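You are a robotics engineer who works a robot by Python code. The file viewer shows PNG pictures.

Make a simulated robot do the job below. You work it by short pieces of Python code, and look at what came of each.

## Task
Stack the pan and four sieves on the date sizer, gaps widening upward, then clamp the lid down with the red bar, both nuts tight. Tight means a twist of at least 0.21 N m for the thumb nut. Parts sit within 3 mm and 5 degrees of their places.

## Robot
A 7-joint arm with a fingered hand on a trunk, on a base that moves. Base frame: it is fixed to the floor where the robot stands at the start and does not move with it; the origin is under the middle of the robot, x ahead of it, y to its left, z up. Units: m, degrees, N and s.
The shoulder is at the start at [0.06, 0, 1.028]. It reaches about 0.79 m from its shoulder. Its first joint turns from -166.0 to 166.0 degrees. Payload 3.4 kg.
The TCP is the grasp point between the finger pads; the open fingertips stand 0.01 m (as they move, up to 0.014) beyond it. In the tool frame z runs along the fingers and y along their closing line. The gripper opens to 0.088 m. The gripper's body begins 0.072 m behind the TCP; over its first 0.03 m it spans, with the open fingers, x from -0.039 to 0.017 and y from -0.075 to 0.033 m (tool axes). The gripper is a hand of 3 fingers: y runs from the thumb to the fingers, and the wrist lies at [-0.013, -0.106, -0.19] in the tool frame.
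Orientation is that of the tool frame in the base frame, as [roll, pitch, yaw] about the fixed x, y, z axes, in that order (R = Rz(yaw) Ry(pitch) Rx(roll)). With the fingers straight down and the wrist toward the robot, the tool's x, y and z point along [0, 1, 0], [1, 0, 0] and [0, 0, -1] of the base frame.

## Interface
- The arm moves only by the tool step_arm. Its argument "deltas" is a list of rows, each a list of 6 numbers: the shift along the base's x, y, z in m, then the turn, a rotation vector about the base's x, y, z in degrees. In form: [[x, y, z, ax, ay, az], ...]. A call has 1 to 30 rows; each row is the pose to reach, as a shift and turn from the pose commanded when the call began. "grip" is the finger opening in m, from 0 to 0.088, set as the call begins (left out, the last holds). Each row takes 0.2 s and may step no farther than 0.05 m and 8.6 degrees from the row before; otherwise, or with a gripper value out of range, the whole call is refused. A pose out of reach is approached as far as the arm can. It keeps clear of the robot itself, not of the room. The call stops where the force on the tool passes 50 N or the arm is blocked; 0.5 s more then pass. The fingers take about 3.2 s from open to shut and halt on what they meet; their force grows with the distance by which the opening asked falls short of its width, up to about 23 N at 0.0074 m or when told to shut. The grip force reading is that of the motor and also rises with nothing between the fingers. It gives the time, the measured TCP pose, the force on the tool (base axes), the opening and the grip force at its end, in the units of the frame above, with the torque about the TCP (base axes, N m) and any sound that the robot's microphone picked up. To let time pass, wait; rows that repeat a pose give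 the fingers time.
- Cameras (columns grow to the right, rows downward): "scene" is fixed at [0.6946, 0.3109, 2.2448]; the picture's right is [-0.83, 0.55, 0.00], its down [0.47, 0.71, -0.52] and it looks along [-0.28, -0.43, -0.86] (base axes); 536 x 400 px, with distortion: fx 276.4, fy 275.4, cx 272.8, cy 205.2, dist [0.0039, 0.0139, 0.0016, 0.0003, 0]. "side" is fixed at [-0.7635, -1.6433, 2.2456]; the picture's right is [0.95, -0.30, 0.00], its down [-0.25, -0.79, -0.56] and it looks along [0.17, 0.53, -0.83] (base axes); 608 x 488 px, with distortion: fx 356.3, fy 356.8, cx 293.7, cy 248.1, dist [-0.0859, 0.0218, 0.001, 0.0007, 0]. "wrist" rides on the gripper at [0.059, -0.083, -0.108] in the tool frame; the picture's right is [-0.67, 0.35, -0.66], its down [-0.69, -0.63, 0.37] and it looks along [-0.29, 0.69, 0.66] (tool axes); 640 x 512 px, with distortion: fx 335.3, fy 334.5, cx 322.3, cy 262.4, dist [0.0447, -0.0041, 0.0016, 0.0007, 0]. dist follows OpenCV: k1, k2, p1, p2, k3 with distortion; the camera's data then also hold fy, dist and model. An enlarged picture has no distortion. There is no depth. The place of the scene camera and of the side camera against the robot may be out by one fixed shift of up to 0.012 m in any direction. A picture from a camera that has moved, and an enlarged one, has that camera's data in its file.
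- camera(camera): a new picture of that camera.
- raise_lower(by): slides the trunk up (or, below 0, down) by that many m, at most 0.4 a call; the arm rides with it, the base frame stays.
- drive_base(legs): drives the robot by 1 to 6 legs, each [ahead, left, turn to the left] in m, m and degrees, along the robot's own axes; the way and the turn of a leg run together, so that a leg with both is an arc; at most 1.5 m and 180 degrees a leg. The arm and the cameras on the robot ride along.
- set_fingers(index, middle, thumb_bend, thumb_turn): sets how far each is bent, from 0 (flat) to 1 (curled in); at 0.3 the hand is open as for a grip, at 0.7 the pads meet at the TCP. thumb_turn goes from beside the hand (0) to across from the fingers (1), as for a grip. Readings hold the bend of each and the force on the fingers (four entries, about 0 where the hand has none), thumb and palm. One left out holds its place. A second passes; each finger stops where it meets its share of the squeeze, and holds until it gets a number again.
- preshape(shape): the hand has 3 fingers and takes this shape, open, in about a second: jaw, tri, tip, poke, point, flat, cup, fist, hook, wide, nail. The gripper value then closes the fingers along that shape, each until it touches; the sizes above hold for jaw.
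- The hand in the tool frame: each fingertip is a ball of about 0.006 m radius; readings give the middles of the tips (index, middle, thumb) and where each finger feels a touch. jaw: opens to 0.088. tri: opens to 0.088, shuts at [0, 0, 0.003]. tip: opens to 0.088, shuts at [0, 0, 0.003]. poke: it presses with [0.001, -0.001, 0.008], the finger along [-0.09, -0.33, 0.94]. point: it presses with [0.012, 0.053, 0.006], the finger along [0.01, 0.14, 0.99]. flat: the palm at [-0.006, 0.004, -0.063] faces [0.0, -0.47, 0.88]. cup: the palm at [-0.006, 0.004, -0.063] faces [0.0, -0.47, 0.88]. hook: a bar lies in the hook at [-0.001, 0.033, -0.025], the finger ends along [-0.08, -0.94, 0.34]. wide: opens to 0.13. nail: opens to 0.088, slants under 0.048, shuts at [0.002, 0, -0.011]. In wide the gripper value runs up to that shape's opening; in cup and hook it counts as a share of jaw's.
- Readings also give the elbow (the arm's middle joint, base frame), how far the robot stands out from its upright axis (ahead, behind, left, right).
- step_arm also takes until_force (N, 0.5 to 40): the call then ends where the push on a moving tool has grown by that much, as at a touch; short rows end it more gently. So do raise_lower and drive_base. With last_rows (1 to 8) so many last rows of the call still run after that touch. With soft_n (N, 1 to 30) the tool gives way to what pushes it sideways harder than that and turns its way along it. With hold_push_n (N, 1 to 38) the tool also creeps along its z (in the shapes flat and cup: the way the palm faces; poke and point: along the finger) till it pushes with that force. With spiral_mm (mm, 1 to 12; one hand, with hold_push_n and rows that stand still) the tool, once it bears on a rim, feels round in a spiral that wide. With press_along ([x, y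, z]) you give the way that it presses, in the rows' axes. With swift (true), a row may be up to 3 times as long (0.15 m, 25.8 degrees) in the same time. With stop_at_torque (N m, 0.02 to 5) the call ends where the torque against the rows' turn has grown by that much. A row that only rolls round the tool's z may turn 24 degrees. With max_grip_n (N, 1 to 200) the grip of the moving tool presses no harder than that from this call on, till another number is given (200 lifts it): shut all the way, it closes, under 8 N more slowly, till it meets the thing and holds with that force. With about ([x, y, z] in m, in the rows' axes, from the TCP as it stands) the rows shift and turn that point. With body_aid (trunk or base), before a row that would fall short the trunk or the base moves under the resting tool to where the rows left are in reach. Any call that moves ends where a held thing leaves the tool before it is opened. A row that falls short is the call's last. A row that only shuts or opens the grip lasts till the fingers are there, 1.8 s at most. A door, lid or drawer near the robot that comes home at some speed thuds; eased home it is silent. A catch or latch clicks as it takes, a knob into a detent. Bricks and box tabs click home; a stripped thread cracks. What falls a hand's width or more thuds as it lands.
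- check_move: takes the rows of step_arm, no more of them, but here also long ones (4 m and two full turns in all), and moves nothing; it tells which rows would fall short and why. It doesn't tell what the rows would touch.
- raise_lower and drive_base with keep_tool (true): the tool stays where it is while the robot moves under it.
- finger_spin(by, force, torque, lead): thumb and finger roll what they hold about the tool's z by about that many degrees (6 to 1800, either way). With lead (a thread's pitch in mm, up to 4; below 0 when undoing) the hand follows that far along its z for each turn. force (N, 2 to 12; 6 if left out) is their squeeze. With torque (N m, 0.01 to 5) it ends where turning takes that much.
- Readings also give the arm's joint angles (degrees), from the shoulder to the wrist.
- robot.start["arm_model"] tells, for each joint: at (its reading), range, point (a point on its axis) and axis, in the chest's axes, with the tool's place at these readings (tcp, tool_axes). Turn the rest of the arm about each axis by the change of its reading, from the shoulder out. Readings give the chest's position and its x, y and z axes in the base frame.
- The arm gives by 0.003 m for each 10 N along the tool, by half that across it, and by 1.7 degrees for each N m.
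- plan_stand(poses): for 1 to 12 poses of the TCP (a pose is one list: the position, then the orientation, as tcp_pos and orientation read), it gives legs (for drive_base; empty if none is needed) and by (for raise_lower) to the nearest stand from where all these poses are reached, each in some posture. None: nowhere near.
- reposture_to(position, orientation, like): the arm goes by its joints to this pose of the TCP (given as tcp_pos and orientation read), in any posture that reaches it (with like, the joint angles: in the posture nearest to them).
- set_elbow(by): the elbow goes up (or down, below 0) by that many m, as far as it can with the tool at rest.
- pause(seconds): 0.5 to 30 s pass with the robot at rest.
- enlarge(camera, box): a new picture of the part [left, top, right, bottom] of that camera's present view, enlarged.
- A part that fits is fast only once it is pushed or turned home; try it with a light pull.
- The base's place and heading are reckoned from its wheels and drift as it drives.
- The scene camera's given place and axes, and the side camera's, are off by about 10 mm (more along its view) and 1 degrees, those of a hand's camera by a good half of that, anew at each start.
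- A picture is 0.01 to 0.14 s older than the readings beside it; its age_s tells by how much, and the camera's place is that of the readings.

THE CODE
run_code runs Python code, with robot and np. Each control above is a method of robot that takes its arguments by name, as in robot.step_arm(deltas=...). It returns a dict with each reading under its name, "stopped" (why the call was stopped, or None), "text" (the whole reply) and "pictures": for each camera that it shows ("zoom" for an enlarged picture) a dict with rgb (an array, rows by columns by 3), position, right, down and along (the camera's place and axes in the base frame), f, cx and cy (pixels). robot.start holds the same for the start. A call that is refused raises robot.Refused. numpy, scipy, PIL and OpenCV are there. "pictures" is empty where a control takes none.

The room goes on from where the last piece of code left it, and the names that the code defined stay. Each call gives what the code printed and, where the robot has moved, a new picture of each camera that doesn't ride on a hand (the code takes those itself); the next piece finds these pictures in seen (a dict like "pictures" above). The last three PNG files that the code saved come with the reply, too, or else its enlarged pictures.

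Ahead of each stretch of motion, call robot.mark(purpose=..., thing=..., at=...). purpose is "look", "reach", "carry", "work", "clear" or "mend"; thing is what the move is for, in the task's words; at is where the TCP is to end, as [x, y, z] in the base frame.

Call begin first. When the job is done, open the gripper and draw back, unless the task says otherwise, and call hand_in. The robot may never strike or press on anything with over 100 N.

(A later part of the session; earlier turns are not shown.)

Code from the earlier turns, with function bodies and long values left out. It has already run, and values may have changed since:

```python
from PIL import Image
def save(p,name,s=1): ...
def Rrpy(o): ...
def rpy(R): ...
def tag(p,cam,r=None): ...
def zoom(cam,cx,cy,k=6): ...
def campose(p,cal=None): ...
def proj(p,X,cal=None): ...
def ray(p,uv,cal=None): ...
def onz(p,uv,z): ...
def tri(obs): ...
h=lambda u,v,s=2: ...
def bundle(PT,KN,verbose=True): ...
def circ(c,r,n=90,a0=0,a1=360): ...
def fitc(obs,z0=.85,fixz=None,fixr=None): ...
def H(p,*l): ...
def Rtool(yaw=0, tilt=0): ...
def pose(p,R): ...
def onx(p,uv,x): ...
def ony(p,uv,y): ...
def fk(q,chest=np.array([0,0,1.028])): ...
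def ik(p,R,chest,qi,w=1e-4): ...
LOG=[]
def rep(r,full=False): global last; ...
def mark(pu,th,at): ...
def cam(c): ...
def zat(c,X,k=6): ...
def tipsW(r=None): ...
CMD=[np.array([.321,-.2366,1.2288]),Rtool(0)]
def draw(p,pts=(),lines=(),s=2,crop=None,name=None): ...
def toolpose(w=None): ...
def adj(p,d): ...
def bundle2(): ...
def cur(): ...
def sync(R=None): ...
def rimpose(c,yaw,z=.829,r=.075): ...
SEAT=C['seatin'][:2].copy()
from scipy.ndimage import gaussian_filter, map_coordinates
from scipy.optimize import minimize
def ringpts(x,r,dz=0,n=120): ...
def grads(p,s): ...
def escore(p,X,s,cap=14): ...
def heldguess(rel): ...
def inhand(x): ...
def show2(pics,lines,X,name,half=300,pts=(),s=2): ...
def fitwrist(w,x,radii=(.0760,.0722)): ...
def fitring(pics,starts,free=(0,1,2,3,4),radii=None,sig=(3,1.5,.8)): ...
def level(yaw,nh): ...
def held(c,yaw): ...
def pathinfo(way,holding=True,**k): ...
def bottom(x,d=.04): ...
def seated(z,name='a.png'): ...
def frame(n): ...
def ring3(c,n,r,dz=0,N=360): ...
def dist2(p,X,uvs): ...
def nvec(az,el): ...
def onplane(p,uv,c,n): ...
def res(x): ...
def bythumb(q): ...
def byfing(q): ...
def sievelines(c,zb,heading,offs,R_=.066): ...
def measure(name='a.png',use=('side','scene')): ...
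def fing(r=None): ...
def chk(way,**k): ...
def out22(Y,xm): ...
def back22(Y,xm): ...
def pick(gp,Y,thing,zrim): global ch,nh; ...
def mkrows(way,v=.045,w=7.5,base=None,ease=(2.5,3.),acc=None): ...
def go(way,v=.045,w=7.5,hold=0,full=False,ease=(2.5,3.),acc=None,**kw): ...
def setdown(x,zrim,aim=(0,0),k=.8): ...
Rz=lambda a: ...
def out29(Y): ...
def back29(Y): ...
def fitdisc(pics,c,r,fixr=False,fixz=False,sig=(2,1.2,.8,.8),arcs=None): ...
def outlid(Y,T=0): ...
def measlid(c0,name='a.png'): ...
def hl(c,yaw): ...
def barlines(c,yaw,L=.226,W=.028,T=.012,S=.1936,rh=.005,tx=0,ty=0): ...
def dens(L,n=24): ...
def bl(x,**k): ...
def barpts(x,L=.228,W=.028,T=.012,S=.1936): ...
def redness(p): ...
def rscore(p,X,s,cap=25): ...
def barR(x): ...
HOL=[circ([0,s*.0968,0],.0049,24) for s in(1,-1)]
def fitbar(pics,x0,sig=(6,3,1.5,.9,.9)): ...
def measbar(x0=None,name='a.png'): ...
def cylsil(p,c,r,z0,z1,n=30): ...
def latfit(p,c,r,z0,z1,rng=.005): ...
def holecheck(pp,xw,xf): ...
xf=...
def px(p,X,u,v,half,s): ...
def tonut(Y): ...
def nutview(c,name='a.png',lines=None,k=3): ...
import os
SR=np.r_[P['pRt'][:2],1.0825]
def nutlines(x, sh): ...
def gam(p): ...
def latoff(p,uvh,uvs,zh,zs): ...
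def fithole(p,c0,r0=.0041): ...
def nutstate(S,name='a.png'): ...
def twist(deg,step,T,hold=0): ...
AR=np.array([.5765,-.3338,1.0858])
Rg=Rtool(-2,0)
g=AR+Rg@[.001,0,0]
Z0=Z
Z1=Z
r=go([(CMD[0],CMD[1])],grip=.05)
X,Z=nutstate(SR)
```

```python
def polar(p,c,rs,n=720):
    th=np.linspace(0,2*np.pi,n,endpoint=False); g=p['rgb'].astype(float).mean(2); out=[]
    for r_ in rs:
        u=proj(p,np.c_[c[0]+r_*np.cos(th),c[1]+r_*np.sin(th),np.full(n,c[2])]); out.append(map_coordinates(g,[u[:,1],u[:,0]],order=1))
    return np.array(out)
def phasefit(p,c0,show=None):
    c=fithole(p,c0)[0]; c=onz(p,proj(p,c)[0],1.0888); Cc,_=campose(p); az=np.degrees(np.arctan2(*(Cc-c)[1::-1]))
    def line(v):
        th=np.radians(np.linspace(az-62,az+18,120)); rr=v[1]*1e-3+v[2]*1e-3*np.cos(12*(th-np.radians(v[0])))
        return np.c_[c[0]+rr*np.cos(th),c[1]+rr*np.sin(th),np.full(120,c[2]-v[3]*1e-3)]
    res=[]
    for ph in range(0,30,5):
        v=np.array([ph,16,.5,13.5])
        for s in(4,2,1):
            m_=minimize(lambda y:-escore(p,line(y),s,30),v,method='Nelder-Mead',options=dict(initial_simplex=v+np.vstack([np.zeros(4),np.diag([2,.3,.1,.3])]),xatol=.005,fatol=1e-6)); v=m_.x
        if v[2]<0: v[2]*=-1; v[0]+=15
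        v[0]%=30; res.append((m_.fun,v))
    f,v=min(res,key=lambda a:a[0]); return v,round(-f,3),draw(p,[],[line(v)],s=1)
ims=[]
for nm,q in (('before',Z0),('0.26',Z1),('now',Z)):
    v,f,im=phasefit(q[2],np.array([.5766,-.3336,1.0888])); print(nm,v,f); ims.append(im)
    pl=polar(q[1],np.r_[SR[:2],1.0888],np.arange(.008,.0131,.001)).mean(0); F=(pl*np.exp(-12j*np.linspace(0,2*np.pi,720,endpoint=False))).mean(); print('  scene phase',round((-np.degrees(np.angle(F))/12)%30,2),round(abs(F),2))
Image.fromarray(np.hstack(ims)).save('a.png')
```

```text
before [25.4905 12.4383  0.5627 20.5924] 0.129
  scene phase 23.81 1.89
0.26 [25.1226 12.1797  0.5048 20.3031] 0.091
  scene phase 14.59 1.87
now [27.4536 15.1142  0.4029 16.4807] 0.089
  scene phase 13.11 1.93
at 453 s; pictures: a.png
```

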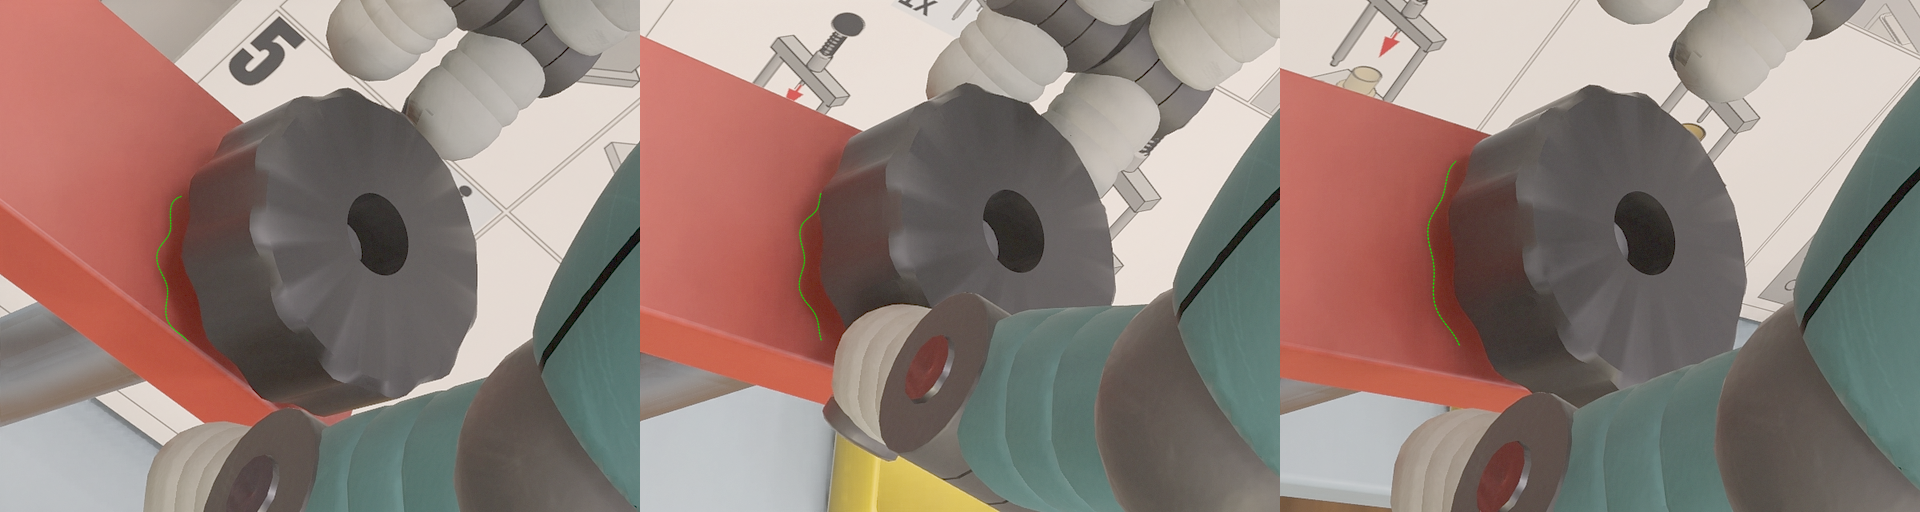

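```python
def phasefit(p,c0):
    c=fithole(p,c0)[0]; c=onz(p,proj(p,c)[0],1.0888); Cc,_=campose(p); az=np.degrees(np.arctan2(*(Cc-c)[1::-1]))
    def line(v):
        th=np.radians(np.linspace(az-62,az-2,120)); rr=v[1]*1e-3+v[2]*1e-3*np.cos(12*(th-np.radians(v[0])))
        return np.c_[c[0]+rr*np.cos(th),c[1]+rr*np.sin(th),np.full(120,c[2]-v[3]*1e-3)]
    res=[]
    for ph in range(0,30,5):
        v=np.array([ph,16,.5,14.5])
        for s in(4,2,1):
            m_=minimize(lambda y:-rscore(p,line(y),s,40),v,method='Nelder-Mead',options=dict(initial_simplex=v+np.vstack([np.zeros(4),np.diag([2,.3,.1,.3])]),xatol=.005,fatol=1e-6)); v=m_.x
        if v[2]<0: v[2]*=-1; v[0]+=15
        v[0]%=30; res.append((m_.fun,v))
    f,v=min(res,key=lambda a:a[0]); return v,round(-f,3),draw(p,[],[line(v)],s=1)
ims=[]
for nm,q in (('before',Z0),('0.26',Z1),('now',Z)):
    v,f,im=phasefit(q[2],np.array([.5766,-.3336,1.0888])); print(nm,v,f); ims.append(im)
Image.fromarray(np.hstack(ims)).save('a.png')
tz=np.array([l['torque'][2] for l in LOG if max(l['finger forces'])<.3]); print('free torque z: mean',tz.mean(),'sd',tz.std(),len(tz), tz[-14:])
```

```text
before [ 3.8181 14.9995  0.419  12.8635] 0.37
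0.26 [24.6661 11.7806  0.6036 20.7411] 0.083
now [26.0461 15.9022  0.4038 11.8256] 0.343
free torque z: mean 0.002592592592592593 sd 0.02135980867451291 54 [ 0.03 -0.01 -0.01 -0.02  0.01 -0.01 -0.04  0.    0.02  0.    0.04  0.01 -0.04 -0.02]
at 453 s; pictures: a.png
```

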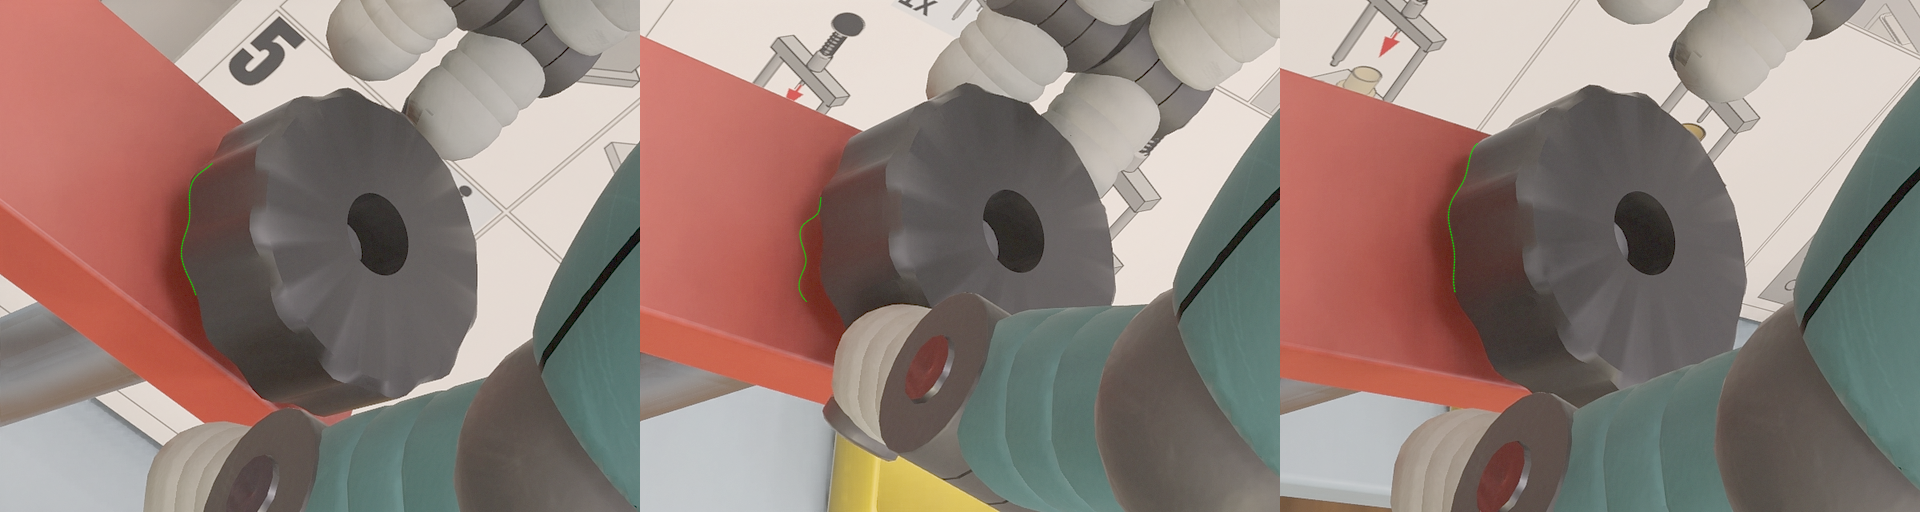

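```python
def phasefit2(p,c0):
    c=fithole(p,c0)[0]; c=onz(p,proj(p,c)[0],1.0888); Cc,_=campose(p); az=np.degrees(np.arctan2(*(Cc-c)[1::-1]))
    def line(ph,r_,dz):
        th=np.radians(np.linspace(az-66,az+2,140)); rr=r_*1e-3+.42e-3*np.cos(12*(th-np.radians(ph)))
        return np.c_[c[0]+rr*np.cos(th),c[1]+rr*np.sin(th),np.full(140,c[2]-dz*1e-3)]
    b=max(((rscore(p,line(ph,r_,dz),1.3,40),ph,r_,dz) for ph in np.arange(0,30,1) for r_ in np.arange(14.8,16.3,.15) for dz in np.arange(11.4,13.2,.1)))
    m_=minimize(lambda y:-rscore(p,line(*y),1,40),b[1:],method='Nelder-Mead',options=dict(initial_simplex=np.array(b[1:])+np.vstack([np.zeros(3),np.diag([1,.1,.1])])))
    return m_.x,round(-m_.fun,3),draw(p,[],[line(*m_.x)],s=1)
for nm,q in (('before',Z0),('0.26',Z1),('now',Z)):
    print(nm,phasefit2(q[2],np.array([.5766,-.3336,1.0888]))[:2])
c=np.r_[SR[:2],1.085]; ims=[]
for q in (Z0,Z1,Z):
    show2(q[:2],[],c,'t.png',half=220,s=9); ims.append(np.array(Image.open('t.png'))); os.remove('t.png')
Image.fromarray(np.hstack([np.vstack([i[:,:440],i[:,440:]]) for i in ims])).save('a.png')
```

```text
before (array([ 4.2739, 15.1421, 12.6446]), np.float64(0.365))
0.26 (array([26.8474, 15.7889, 11.9159]), np.float64(0.337))
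now (array([26.0251, 15.9074, 11.811 ]), np.float64(0.354))
at 453 s; pictures: a.png
```

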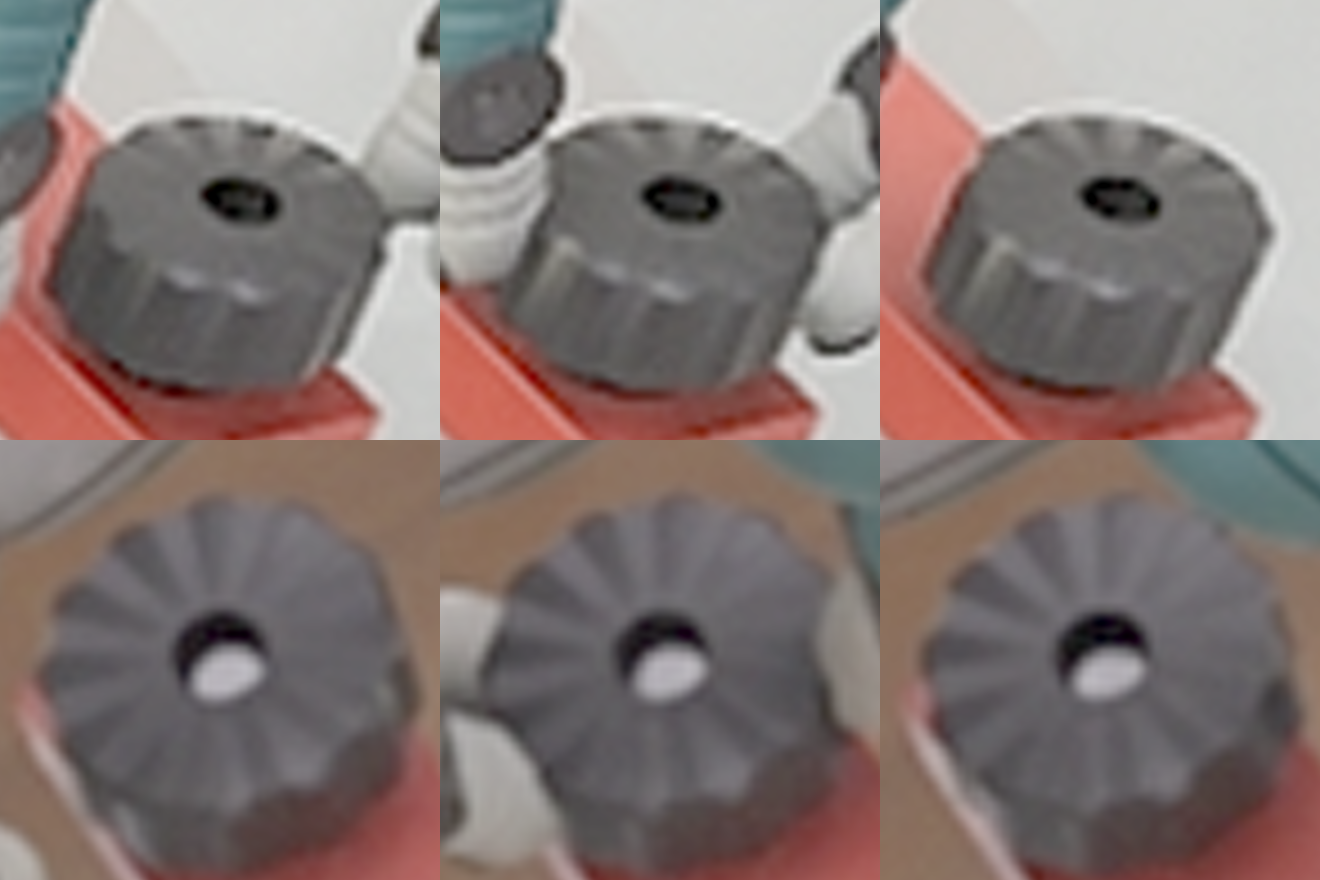

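```python
p1=sync(); R1=CMD[1].copy()
way=[(p1+[0,0,.03],R1),([.53,-.315,1.16],R1),([.46,-.29,1.19],R1)]
assert chk(way)
mark('clear','thumb nut',way[-1][0])
r=go(way,v=.03,ease=(3,3),grip=.088); fing()
c=np.r_[SEAT,.98]; pp=[zat('side',[c],5),zat('scene',[c],5)]
xb,s2=fitbar(pp,xf,sig=(3,1.5,.9,.9)); print('bar',xb,xb[:2]-SEAT)
xl,s_=fitring(pp,[np.r_[SEAT,1.0326,0,0]],radii=(.076,),sig=(1.5,.8)); print('lid',xl,xl[:2]-SEAT)
show2(pp,[],c,'a.png',half=480,s=3)
show2(pp,[circ(np.r_[SEAT,z],.076) for z in(.9007,.9329,.965,.9973,1.0326)],c,'b.png',half=480,s=3)
print([ (l['t'],{k:v for k,v in l.items() if 'sound' in k or 'heard' in k}) for l in LOG if any('sound' in k or 'heard' in k for k in l)])
```

```text
6 rows: every row is in reach
t 455.8 stop None p [0.4546, -0.2926, 1.191] o [179.8, 0.5, 65.2] F [0.0, 0.5, -0.5] T [-0.02, 0.02, -0.03] gap 0.08 gf 0.1 q [144.1, 21.5, 111.6, 83.5, -13.7, 67.2, -11.9] {}
tips [[0.005, 0.0488, 0.0025], [-0.0097, 0.0489, 0.0033], [-0.0003, -0.0502, 0.0015]] f [0.0, 0.1, 0.0, 0.0, 0.0, 0.1] touch None
bar [ 0.5735 -0.2431  1.0704 -0.327   1.3113  1.8998] [ 0.0013 -0.0067]
lid [ 0.5723 -0.2356  1.0327  0.2255 -0.0256] [0.0001 0.0008]
[]
at 456 s; pictures: scene, side, a.png, b.png
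```

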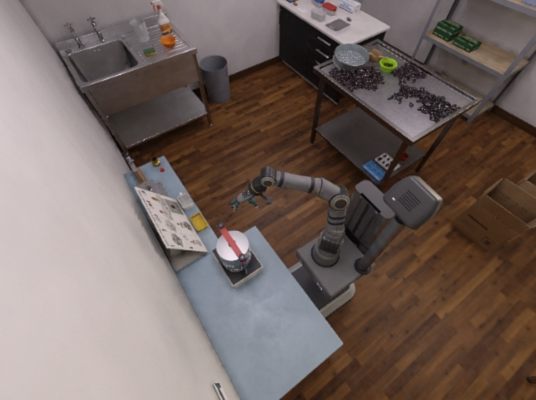

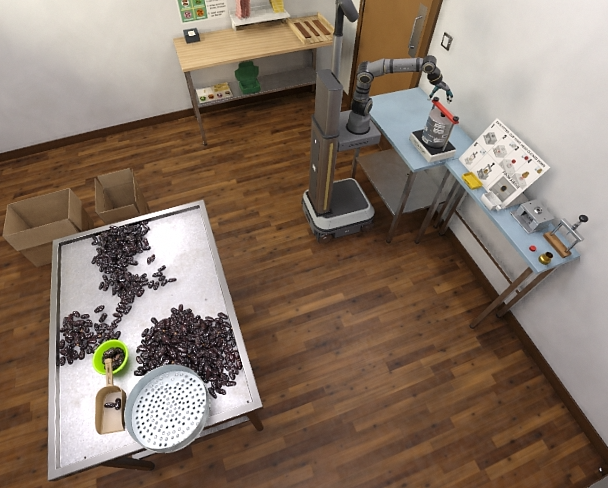

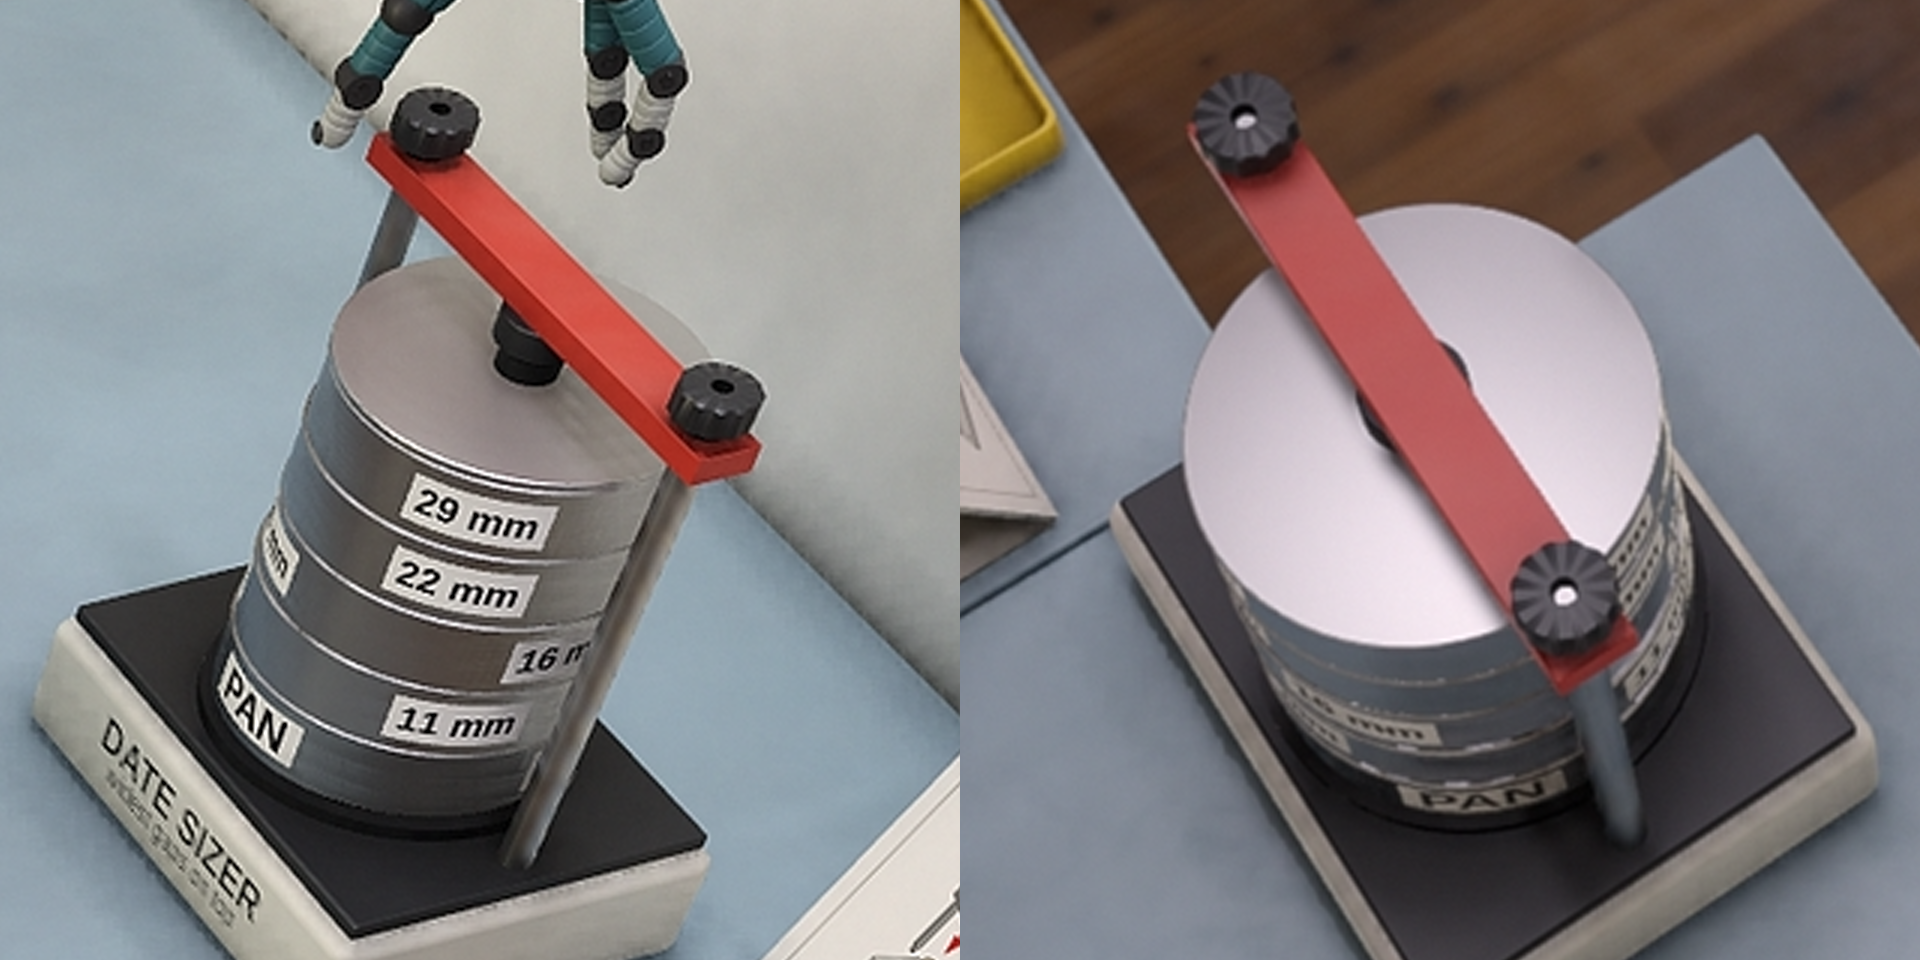

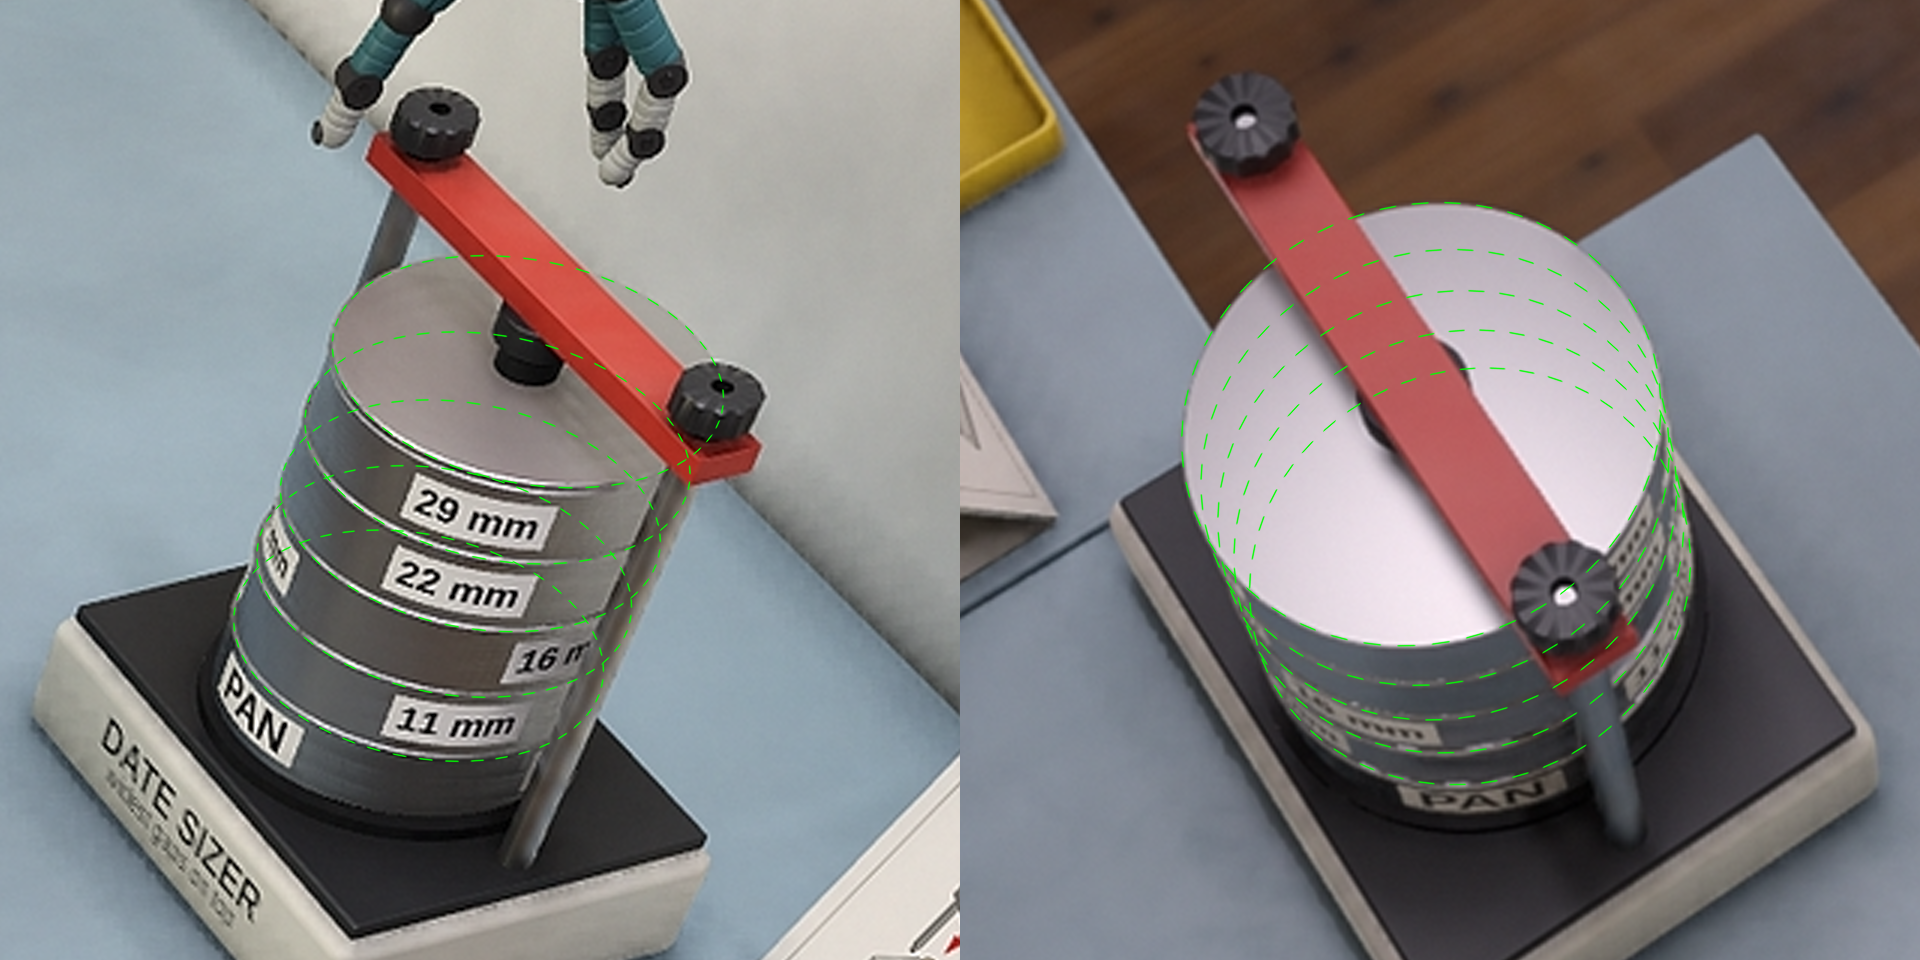

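```python
xn=np.r_[SEAT,1.0704,0,0,2.13]; c=np.r_[SEAT,1.07]; pp=[zat('side',[c]),zat('scene',[c])]
show2(pp,bl(xn),c,'a.png',half=450,s=3)
H0=HOL; HOL=[]; print(fitbar(pp,xn,sig=(1.2,.9,.9))); HOL=H0
```

```text
(array([ 0.5734, -0.2367,  1.0704, -0.3469,  1.3459,  1.7493]), np.float64(0.364))
at 458 s; pictures: a.png
```

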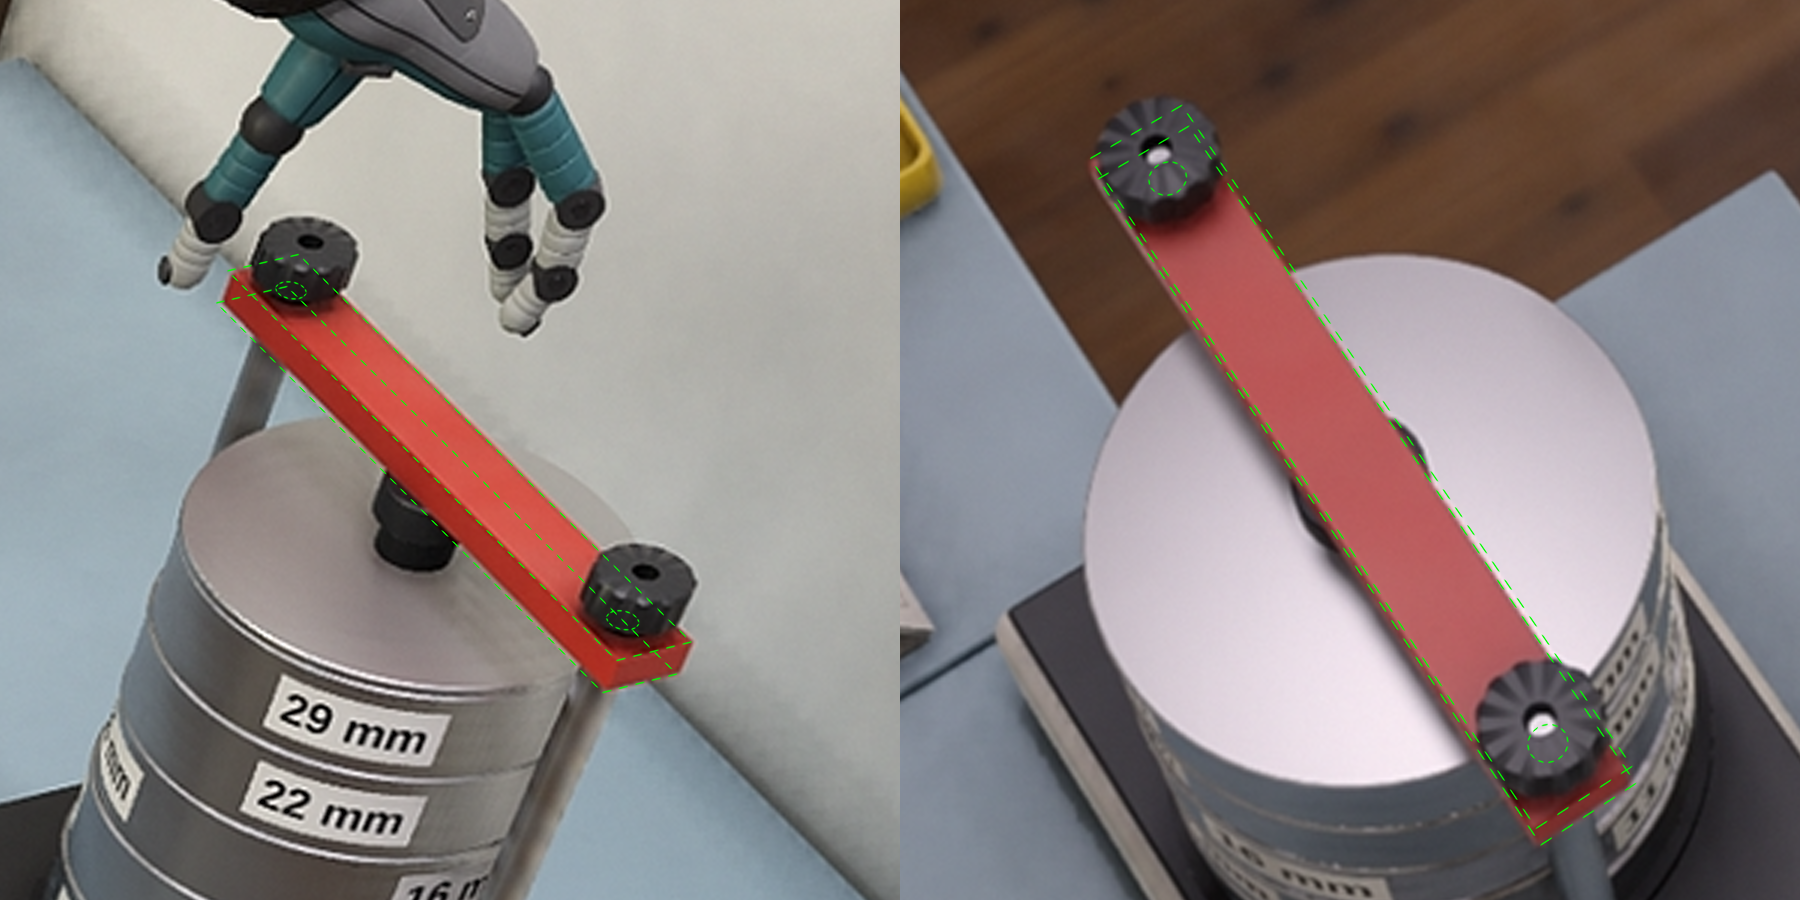

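Request:
hand_in()

```text
Handed in.
```

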